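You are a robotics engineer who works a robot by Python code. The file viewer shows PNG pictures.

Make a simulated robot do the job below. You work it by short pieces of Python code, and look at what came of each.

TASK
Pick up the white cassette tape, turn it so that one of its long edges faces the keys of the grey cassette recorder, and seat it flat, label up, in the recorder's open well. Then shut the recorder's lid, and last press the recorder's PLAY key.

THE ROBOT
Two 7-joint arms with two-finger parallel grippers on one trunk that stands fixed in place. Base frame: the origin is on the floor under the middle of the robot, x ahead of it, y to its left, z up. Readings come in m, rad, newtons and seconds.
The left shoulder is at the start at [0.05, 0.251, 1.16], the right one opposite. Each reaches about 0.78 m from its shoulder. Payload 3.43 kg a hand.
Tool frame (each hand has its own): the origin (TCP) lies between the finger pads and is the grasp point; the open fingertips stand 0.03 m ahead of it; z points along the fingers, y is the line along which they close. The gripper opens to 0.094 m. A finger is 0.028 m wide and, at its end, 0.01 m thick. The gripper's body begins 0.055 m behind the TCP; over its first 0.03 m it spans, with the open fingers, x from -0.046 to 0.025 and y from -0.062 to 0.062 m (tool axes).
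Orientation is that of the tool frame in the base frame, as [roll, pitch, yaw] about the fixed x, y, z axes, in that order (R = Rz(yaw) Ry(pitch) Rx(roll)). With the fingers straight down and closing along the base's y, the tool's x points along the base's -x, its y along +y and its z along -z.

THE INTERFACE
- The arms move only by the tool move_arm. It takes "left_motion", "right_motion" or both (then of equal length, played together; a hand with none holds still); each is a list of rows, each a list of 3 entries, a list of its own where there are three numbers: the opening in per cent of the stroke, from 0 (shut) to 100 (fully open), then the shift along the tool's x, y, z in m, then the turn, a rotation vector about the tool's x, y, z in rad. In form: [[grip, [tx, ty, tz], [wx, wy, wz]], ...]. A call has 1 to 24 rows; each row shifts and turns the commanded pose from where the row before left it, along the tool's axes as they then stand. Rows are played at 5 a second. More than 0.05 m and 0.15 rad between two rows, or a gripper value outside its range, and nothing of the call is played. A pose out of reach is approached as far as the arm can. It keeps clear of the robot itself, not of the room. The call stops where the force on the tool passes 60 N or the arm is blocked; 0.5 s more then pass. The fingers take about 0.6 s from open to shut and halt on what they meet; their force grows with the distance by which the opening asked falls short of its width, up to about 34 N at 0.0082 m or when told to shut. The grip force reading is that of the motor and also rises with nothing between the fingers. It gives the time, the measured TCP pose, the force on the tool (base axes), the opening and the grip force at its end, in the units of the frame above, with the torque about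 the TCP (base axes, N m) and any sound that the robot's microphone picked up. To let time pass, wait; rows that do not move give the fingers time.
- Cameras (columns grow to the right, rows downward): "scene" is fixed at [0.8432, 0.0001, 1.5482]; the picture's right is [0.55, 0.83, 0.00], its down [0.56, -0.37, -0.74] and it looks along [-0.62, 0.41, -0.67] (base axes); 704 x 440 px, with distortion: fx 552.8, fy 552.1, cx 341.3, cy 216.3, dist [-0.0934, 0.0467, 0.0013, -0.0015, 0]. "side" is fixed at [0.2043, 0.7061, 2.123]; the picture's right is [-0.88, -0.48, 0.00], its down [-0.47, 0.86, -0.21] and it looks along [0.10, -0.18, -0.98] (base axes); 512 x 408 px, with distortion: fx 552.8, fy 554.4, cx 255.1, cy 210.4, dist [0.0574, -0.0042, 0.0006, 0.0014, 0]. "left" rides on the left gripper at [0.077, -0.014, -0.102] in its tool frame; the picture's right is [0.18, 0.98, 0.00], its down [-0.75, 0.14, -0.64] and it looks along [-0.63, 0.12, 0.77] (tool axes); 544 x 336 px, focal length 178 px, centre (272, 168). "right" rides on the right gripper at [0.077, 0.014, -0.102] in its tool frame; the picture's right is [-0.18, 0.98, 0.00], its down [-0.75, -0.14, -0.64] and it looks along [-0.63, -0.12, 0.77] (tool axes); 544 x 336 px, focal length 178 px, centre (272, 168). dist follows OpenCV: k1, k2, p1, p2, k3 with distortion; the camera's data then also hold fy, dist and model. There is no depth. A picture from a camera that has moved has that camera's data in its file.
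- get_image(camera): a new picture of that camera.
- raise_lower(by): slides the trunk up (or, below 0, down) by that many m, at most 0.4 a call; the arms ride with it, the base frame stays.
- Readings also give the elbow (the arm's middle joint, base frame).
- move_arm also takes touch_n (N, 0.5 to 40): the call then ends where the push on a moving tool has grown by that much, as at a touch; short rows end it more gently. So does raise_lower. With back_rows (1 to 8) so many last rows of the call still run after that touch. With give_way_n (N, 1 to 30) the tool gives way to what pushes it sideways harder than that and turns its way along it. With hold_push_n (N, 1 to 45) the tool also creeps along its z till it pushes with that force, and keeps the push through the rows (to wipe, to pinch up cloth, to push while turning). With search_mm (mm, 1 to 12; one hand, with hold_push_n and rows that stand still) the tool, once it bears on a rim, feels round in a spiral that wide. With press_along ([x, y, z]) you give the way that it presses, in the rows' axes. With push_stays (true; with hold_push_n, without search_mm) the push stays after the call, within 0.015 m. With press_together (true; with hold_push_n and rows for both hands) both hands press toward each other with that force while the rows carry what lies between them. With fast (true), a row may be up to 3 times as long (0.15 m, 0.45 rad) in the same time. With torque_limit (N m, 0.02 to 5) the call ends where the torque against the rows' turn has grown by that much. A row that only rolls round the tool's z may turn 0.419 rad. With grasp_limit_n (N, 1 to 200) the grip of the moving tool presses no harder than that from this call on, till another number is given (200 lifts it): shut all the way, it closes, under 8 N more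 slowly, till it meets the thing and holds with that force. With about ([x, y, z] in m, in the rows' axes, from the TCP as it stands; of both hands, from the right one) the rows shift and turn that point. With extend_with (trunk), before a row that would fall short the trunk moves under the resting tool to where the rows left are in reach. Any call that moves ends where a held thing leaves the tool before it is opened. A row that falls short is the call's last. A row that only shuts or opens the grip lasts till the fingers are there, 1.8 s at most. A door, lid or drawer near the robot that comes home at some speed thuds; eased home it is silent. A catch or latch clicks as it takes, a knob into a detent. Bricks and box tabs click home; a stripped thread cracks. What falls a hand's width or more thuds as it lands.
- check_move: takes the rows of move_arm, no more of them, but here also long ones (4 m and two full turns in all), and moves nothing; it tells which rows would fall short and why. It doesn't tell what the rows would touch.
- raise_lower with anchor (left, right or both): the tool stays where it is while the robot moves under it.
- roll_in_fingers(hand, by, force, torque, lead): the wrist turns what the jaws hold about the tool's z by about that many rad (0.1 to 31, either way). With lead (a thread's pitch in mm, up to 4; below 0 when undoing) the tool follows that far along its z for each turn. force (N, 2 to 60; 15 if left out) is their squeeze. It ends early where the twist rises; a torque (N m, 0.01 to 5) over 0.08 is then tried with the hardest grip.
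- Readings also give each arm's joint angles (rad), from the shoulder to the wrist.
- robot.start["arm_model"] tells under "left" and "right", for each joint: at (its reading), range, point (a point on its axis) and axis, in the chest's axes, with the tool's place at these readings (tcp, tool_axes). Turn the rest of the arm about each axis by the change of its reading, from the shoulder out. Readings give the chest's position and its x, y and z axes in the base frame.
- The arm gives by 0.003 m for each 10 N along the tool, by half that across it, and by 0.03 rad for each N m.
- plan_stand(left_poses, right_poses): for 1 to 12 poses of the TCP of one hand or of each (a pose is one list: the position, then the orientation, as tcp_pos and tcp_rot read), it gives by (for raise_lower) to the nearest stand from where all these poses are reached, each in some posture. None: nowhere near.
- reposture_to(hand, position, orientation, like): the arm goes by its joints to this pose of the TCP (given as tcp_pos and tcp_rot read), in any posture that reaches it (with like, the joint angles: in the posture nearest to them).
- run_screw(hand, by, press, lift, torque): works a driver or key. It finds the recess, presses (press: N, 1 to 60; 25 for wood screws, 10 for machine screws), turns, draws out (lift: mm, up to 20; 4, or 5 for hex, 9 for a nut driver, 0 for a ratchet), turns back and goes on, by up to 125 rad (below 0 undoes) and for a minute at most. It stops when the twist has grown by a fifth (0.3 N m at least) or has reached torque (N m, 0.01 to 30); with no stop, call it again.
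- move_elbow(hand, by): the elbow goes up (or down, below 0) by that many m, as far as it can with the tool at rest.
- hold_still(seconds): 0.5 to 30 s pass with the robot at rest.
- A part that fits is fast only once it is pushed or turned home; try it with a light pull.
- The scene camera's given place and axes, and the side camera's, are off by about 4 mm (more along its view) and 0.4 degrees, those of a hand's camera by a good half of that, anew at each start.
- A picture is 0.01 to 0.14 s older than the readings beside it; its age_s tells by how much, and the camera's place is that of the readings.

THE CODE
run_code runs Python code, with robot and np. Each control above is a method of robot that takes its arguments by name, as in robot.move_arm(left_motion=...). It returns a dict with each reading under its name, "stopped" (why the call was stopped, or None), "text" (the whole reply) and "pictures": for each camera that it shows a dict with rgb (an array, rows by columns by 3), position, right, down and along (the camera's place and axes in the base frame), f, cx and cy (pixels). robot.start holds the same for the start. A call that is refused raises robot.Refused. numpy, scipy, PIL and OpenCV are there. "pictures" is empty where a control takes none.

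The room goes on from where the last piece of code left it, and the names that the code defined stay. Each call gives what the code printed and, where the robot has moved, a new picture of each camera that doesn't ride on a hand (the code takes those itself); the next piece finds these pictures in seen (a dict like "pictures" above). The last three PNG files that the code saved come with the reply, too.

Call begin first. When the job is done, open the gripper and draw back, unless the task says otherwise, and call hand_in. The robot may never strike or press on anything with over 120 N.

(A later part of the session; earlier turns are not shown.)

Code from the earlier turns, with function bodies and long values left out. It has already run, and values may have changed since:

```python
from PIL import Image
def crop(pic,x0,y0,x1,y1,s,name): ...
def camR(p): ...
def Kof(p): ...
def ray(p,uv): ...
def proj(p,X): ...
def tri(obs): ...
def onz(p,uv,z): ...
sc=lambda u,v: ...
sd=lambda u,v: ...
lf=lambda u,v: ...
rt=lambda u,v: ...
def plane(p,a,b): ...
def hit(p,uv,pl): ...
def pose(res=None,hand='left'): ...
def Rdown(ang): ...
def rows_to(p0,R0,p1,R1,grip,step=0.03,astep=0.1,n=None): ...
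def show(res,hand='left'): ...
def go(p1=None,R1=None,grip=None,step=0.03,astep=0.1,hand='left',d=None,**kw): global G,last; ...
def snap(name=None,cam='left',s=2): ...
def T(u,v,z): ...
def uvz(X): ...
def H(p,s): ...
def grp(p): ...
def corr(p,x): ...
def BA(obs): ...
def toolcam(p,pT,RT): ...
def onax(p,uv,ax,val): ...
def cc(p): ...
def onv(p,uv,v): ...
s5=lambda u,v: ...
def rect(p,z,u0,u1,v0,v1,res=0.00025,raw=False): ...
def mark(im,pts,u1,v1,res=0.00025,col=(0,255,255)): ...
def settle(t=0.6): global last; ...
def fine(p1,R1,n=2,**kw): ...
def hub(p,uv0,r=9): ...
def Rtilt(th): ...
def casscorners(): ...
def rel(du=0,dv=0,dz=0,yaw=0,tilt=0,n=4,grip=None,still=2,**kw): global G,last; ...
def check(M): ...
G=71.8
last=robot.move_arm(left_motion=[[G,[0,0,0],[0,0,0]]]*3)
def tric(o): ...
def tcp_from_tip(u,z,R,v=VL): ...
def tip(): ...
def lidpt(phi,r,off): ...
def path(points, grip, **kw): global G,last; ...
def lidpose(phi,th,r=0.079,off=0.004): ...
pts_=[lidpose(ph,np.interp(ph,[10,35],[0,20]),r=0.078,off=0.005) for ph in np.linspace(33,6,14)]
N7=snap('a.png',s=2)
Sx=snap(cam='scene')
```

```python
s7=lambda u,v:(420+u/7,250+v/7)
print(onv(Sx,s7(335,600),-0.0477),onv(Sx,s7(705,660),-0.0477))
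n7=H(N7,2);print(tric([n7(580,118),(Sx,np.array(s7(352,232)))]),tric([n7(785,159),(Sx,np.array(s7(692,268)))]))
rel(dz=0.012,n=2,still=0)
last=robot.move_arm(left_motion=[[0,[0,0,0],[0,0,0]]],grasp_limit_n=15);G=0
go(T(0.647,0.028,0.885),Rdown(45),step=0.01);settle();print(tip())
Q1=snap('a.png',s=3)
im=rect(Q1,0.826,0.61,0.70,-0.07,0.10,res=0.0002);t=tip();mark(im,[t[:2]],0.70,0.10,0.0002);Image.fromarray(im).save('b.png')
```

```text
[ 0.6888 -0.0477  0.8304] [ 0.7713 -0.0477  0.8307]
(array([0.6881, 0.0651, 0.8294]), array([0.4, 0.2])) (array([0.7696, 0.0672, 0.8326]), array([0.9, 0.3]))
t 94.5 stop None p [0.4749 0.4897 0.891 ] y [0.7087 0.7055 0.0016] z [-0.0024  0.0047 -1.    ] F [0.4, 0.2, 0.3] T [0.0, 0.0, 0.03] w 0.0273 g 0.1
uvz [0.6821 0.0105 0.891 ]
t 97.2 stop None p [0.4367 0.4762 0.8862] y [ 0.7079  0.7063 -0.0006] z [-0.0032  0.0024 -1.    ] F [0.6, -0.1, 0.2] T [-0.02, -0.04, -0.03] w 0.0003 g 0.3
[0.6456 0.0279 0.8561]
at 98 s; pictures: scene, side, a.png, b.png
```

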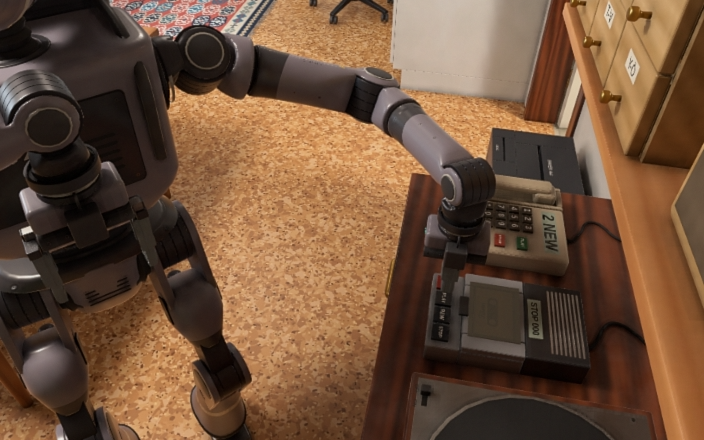

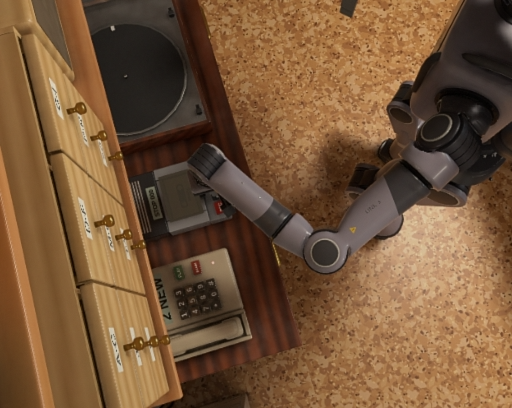

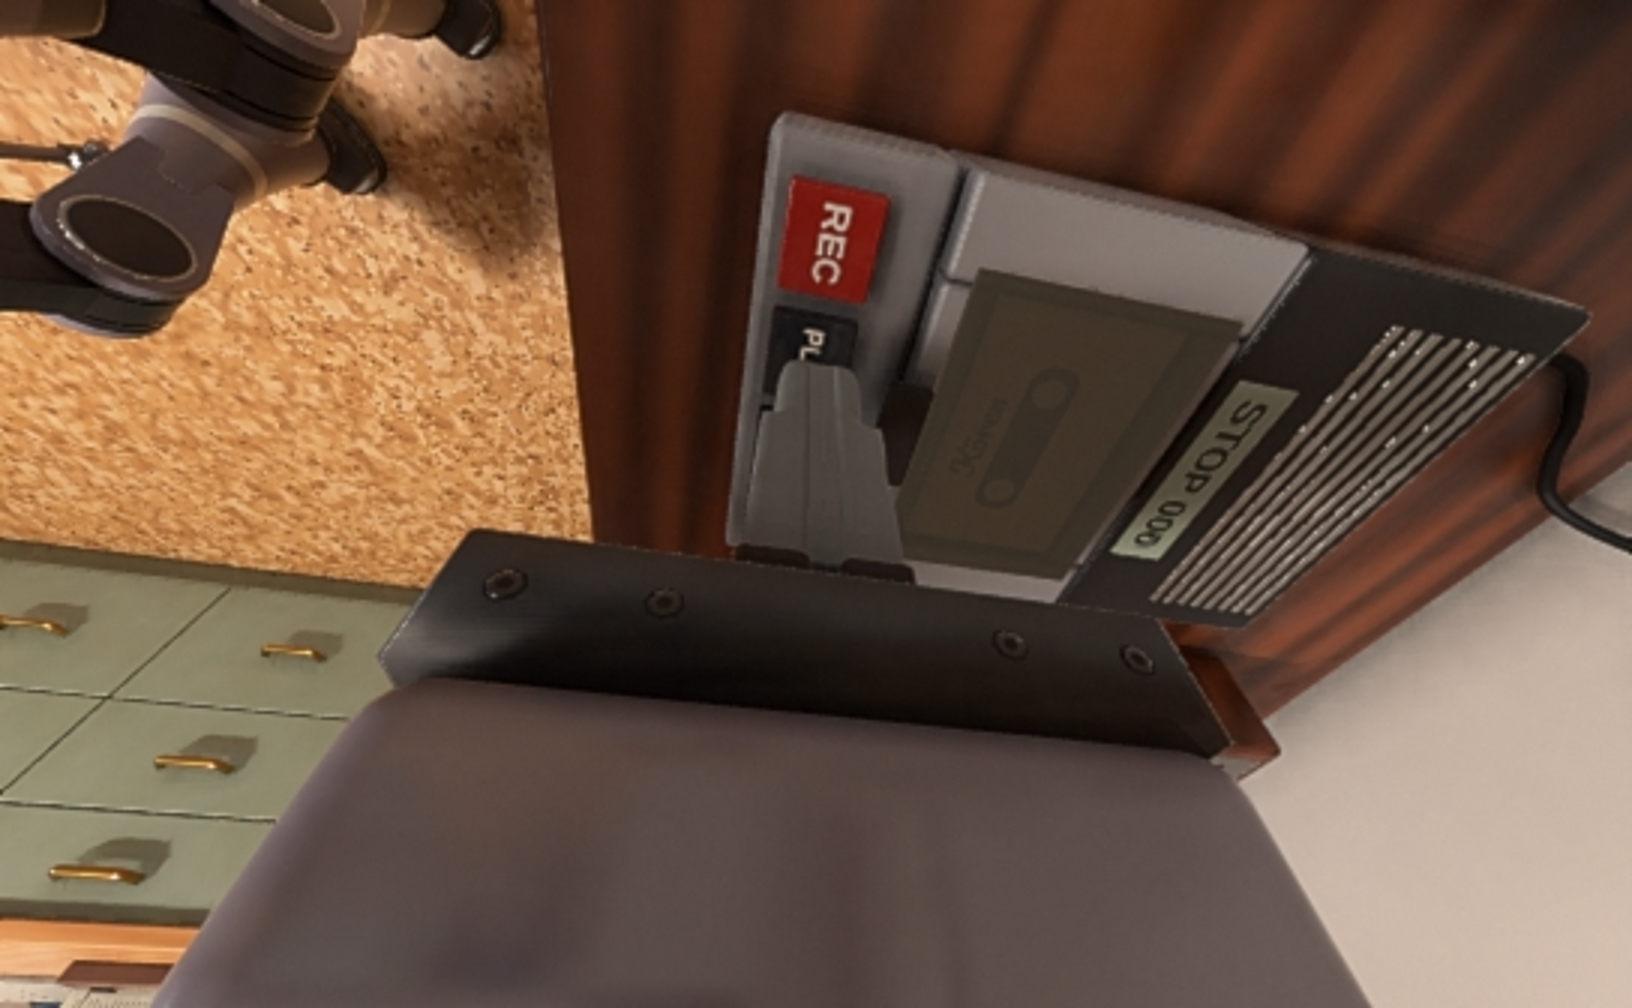

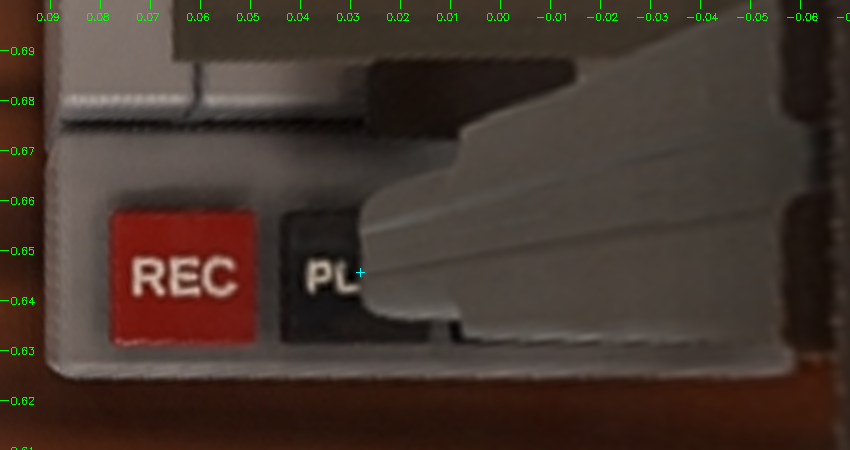

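```python
rel(dz=-0.022,n=8,touch_n=2.5);settle();print(tip())
Q2=snap('a.png',s=3)
im=rect(Q2,0.826,0.61,0.70,-0.07,0.10,res=0.0002);t=tip();mark(im,[t[:2]],0.70,0.10,0.0002);Image.fromarray(im).save('b.png')
crop(snap(cam='scene'),410,250,560,380,7,'c.png')
```

```text
t 100.0 stop None p [0.4377 0.4764 0.8639] y [ 0.7079  0.7063 -0.0026] z [-0.0047  0.001  -1.    ] F [-0.5, 0.3, 0.2] T [0.01, 0.0, 0.03] w 0.0003 g 0.7
uvz [0.6464 0.0274 0.8639]
[0.6463 0.0275 0.834 ]
at 101 s; pictures: scene, side, a.png, b.png, c.png
```

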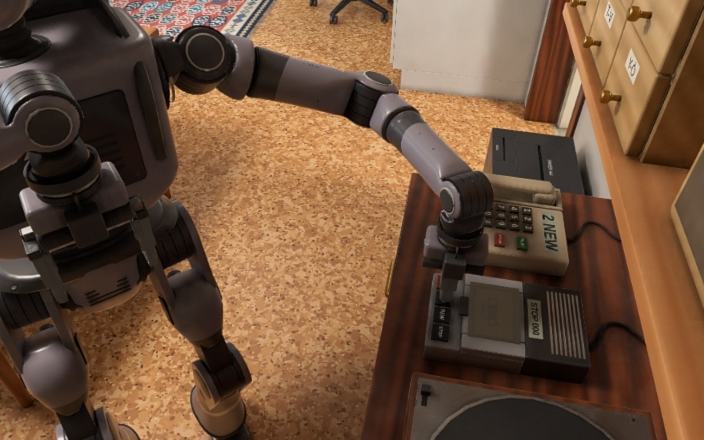

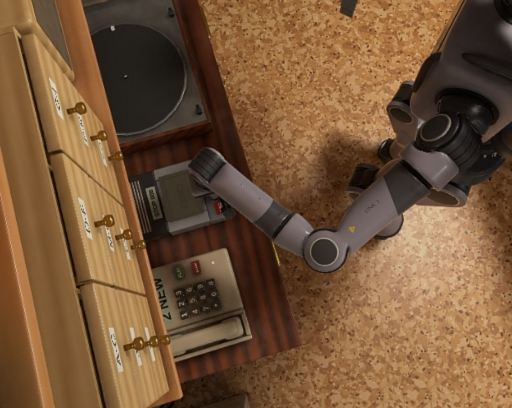

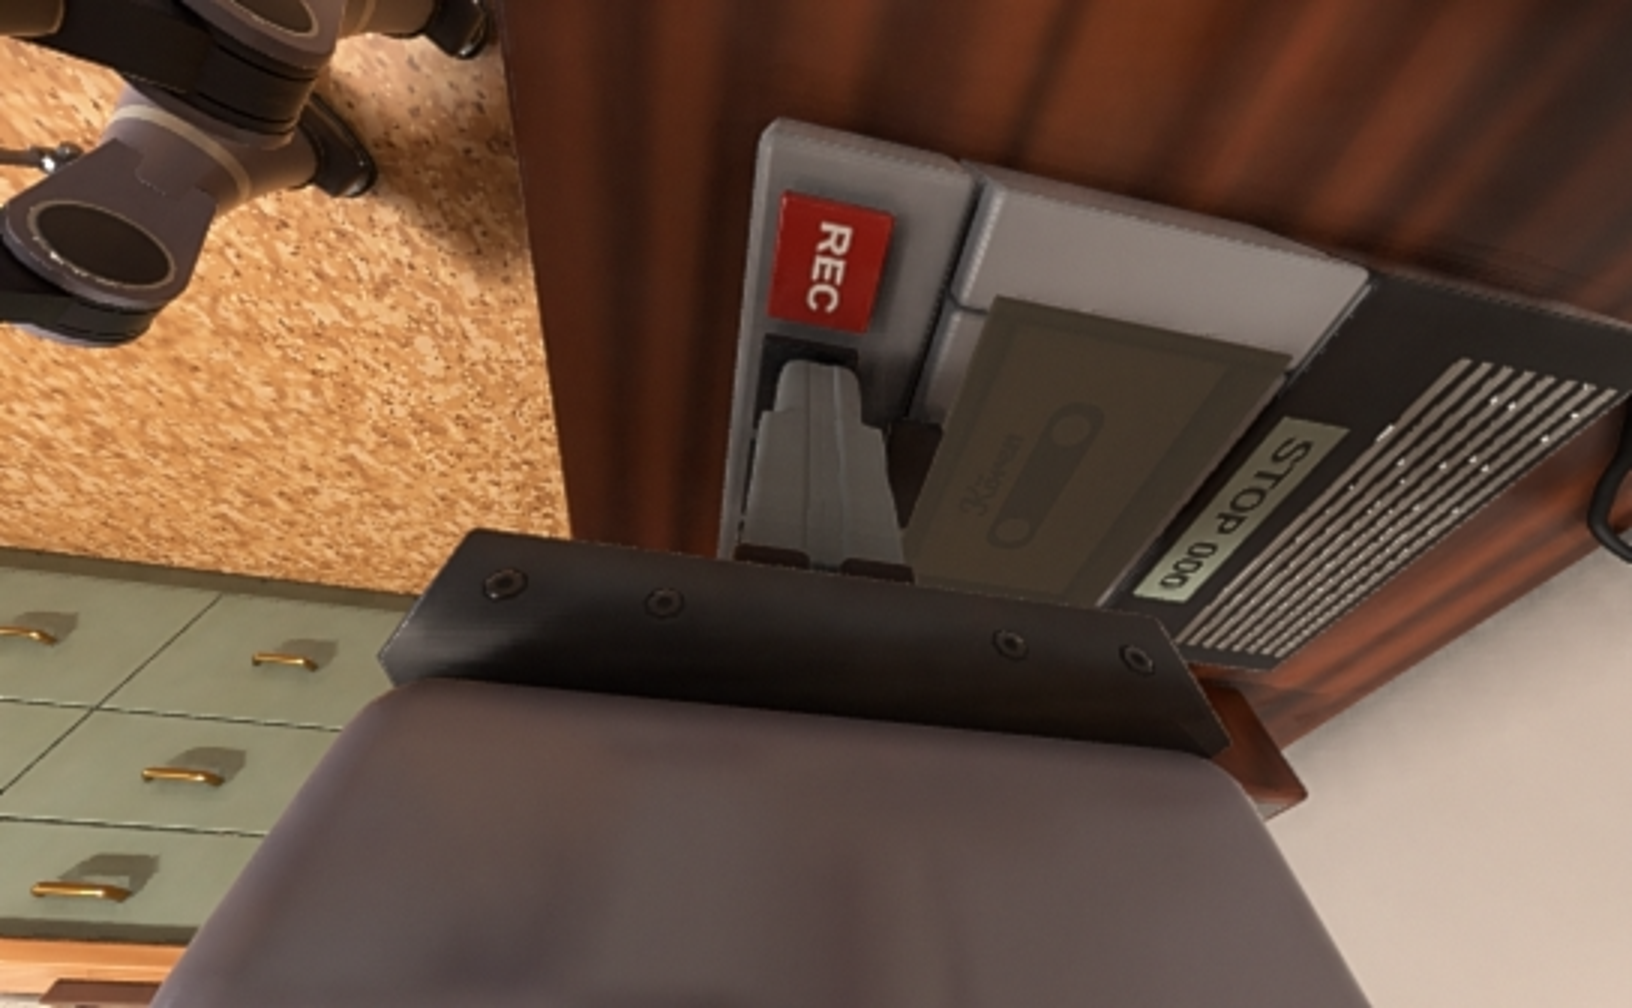

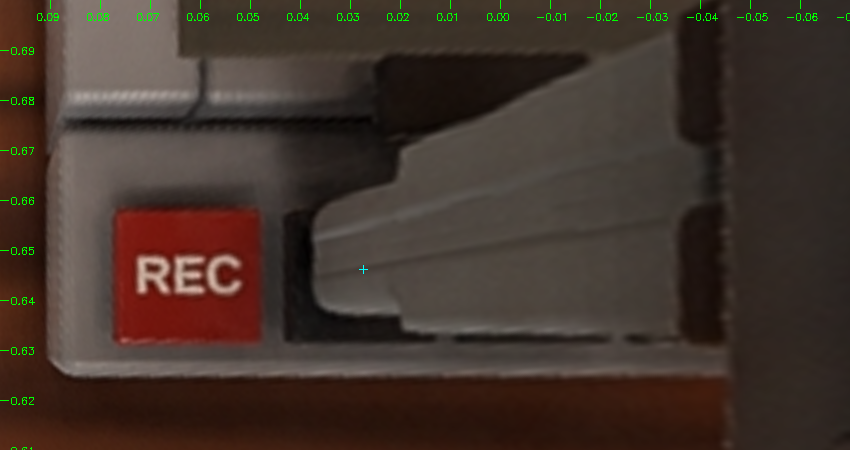

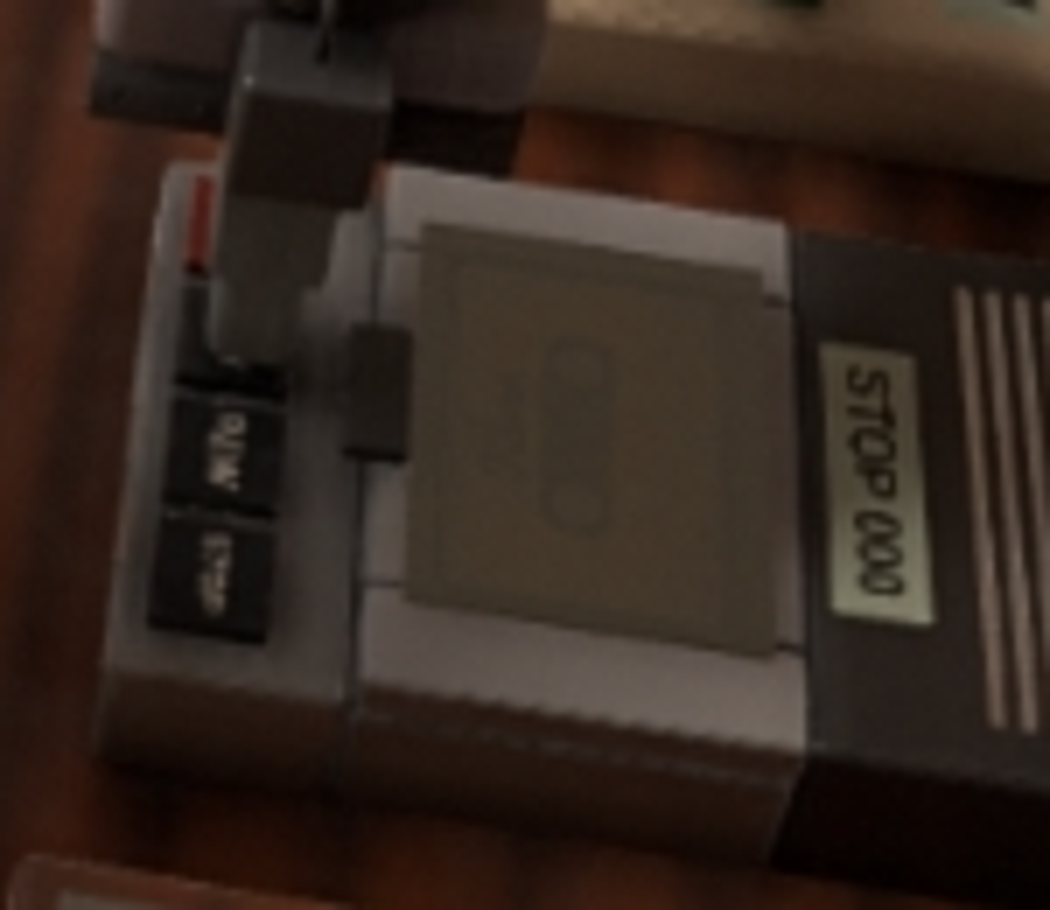

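```python
rows=[[0,[0,0,0.001],[0,0,0]]]*18+[[0,[0,0,-0.006],[0,0,0]]]*3
last=robot.move_arm(left_motion=rows,touch_n=8,back_rows=3);print(last['text']);print(tip())
settle(1.0)
Q3=snap('a.png',s=2)
crop(snap(cam='scene'),410,250,560,380,7,'c.png')
```

```text
clock: 105.3
left_tcp_pos: [0.4378, 0.4772, 0.8707]
left_tcp_rot: [-3.139, -0.004, 2.355]
left_ft_force: [0.1, -0.2, 0.2]
left_torque: [-0.02, -0.01, 0.0]
left_gripper_width: 0.0003
left_grasp_force: 0.2
left_joint angles: [0.684, 1.114, -0.672, 1.473, 1.218, -1.606, -0.6]
left_elbow: [0.1519, 0.5123, 1.0583]
right_tcp_pos: [0.3399, 0.0039, 1.1055]
right_tcp_rot: [-3.14, 0.001, -3.142]
right_ft_force: [0.4, 0.2, -0.4]
right_torque: [0.01, -0.01, -0.03]
right_gripper_width: 0.094
right_grasp_force: 0.0
right_joint angles: [1.868, 0.164, -1.421, 1.728, -1.248, 1.714, -1.532]
right_elbow: [0.3314, -0.2815, 1.2492]
left joints allow a turn about the tool's z of: [2.443, -3.84]
a touch in row 16; it went on from row 19
trunk travel left (down, up): [-0.375, 0.057]
chest position: [0.0002, 0.0006, 1.1595]
chest axes: [[1.0, 0.0, 0.0], [0.0, 1.0, 0.0], [0.0, 0.0, 1.0]]
heard: click, click
[0.6469 0.028  0.8407]
at 106 s; pictures: scene, side, a.png, c.png
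```

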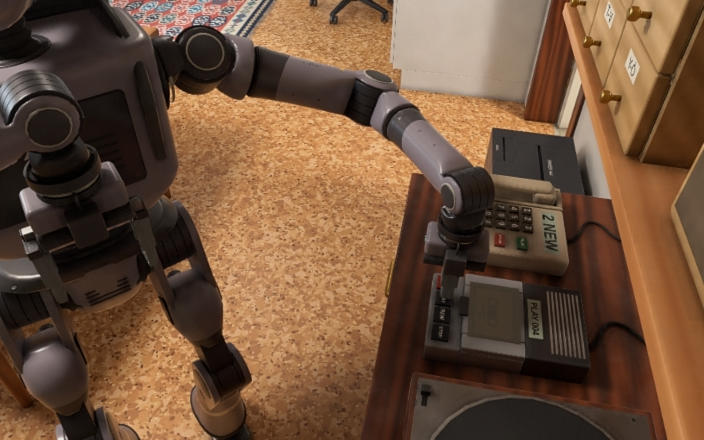

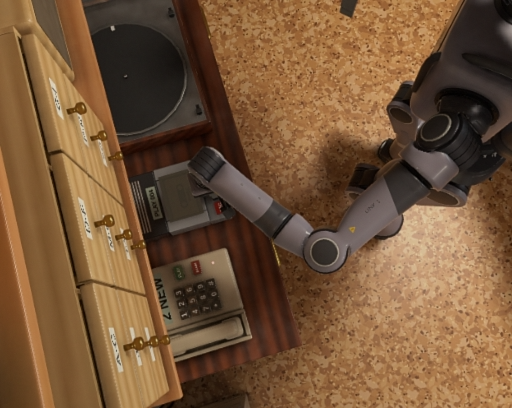

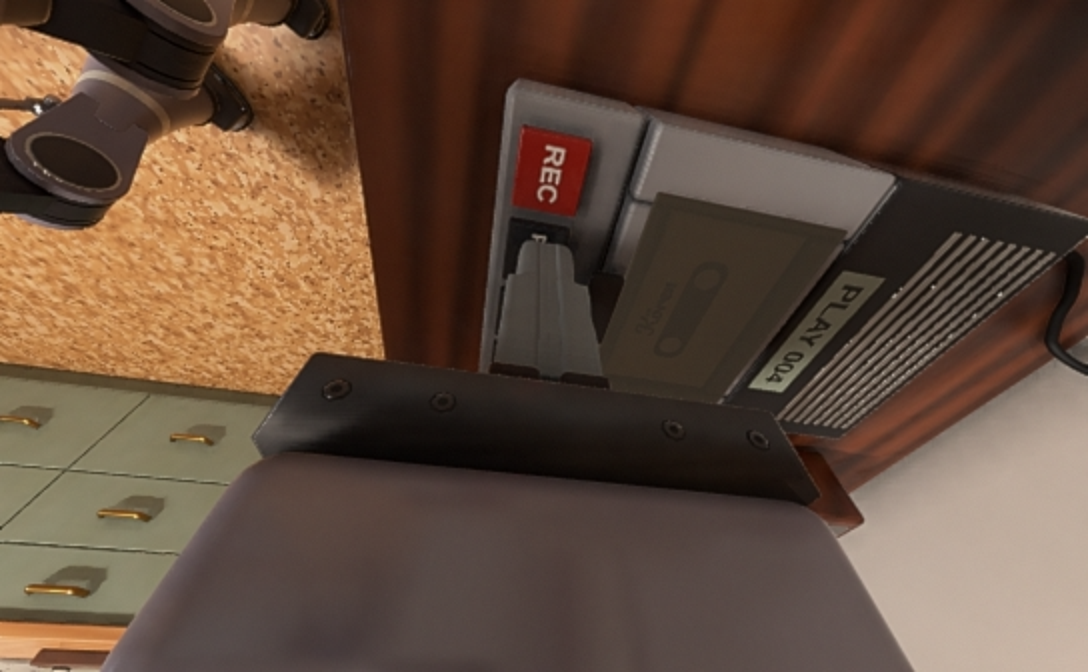

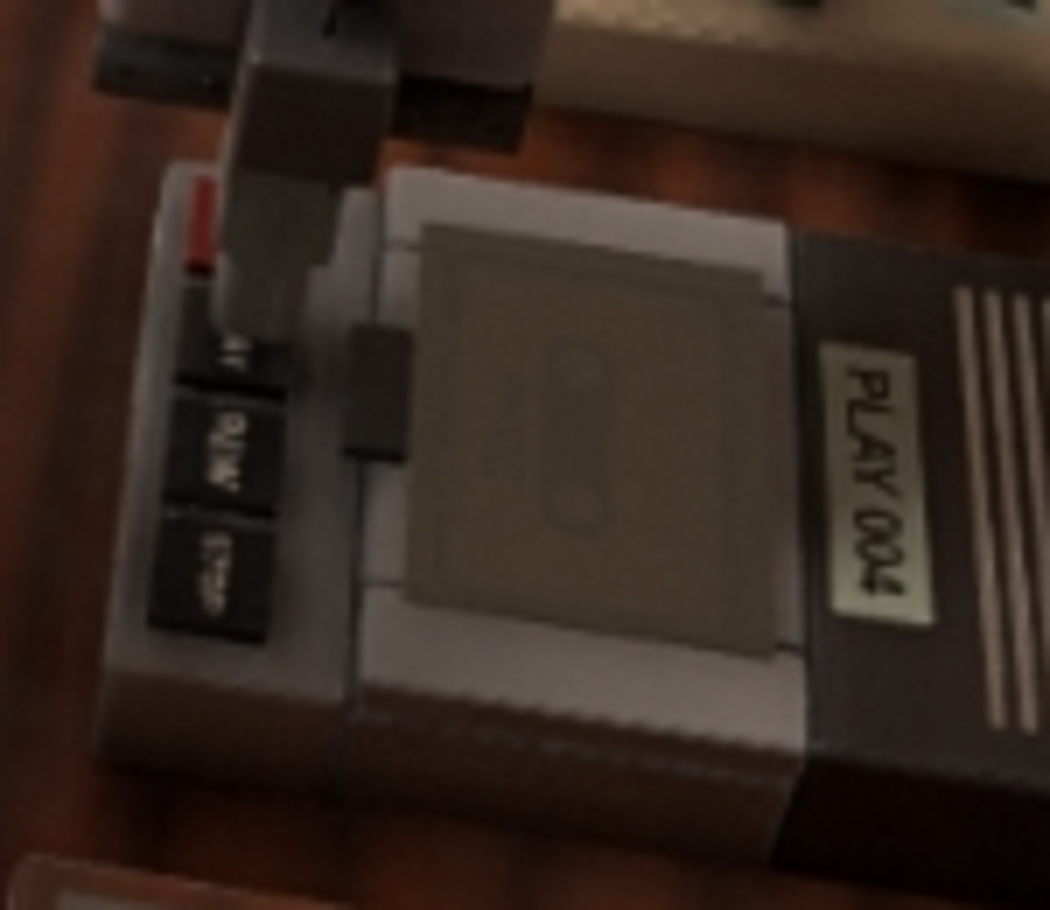

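```python
go(T(0.63,0.03,0.94),Rdown(45),step=0.02)
go(T(0.50,0.08,1.05),Rdown(60),grip=100,step=0.025,grasp_limit_n=200)
settle(2.0);print(last['text'][-200:])
Sx=snap(cam='scene');crop(Sx,380,160,640,420,4,'c.png')
```

```text
t 107.5 stop None p [0.424  0.4699 0.9415] y [0.7065 0.7077 0.0016] z [ 0.0061 -0.0038 -1.    ] F [-0.3, 0.8, 0.0] T [-0.04, 0.02, -0.01] w 0.0003 g 0.1
t 109.6 stop None p [0.296  0.4063 1.0488] y [ 0.4965  0.868  -0.0004] z [-0.0054  0.0026 -1.    ] F [0.2, 0.9, 0.7] T [-0.01, 0.03, 0.0] w 0.0939 g 0.0
4, -1.532]
right_elbow: [0.3314, -0.2815, 1.2492]
trunk travel left (down, up): [-0.375, 0.057]
chest position: [0.0002, 0.0006, 1.1595]
chest axes: [[1.0, 0.0, 0.0], [0.0, 1.0, 0.0], [0.0, 0.0, 1.0]]
at 112 s; pictures: scene, side, c.png
```

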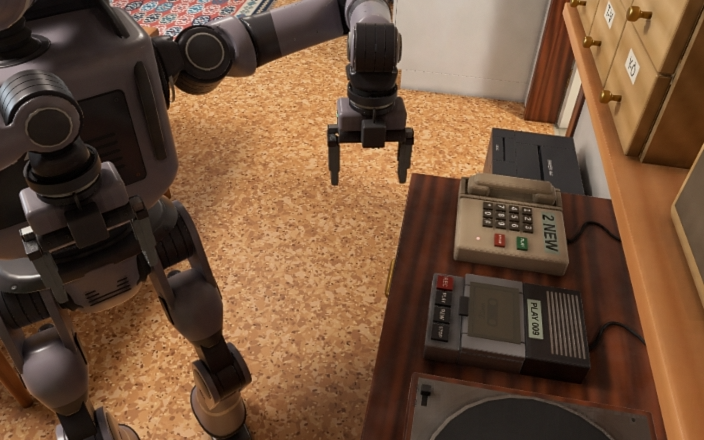

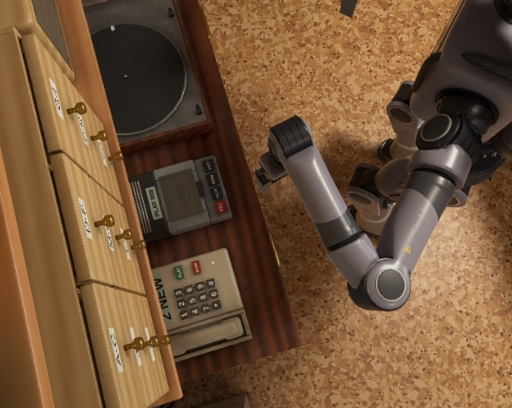

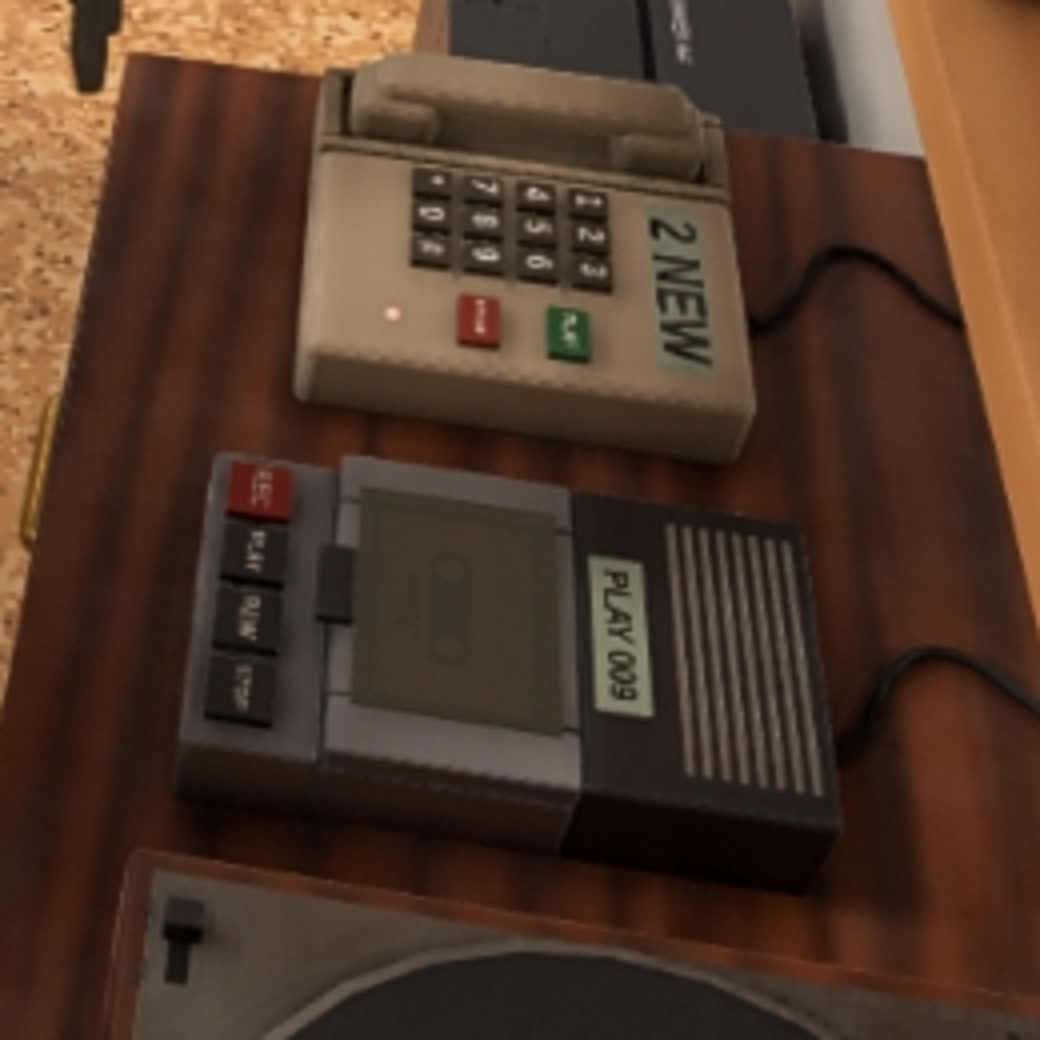

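Request:
hand_in()

```text
Handed in.
```

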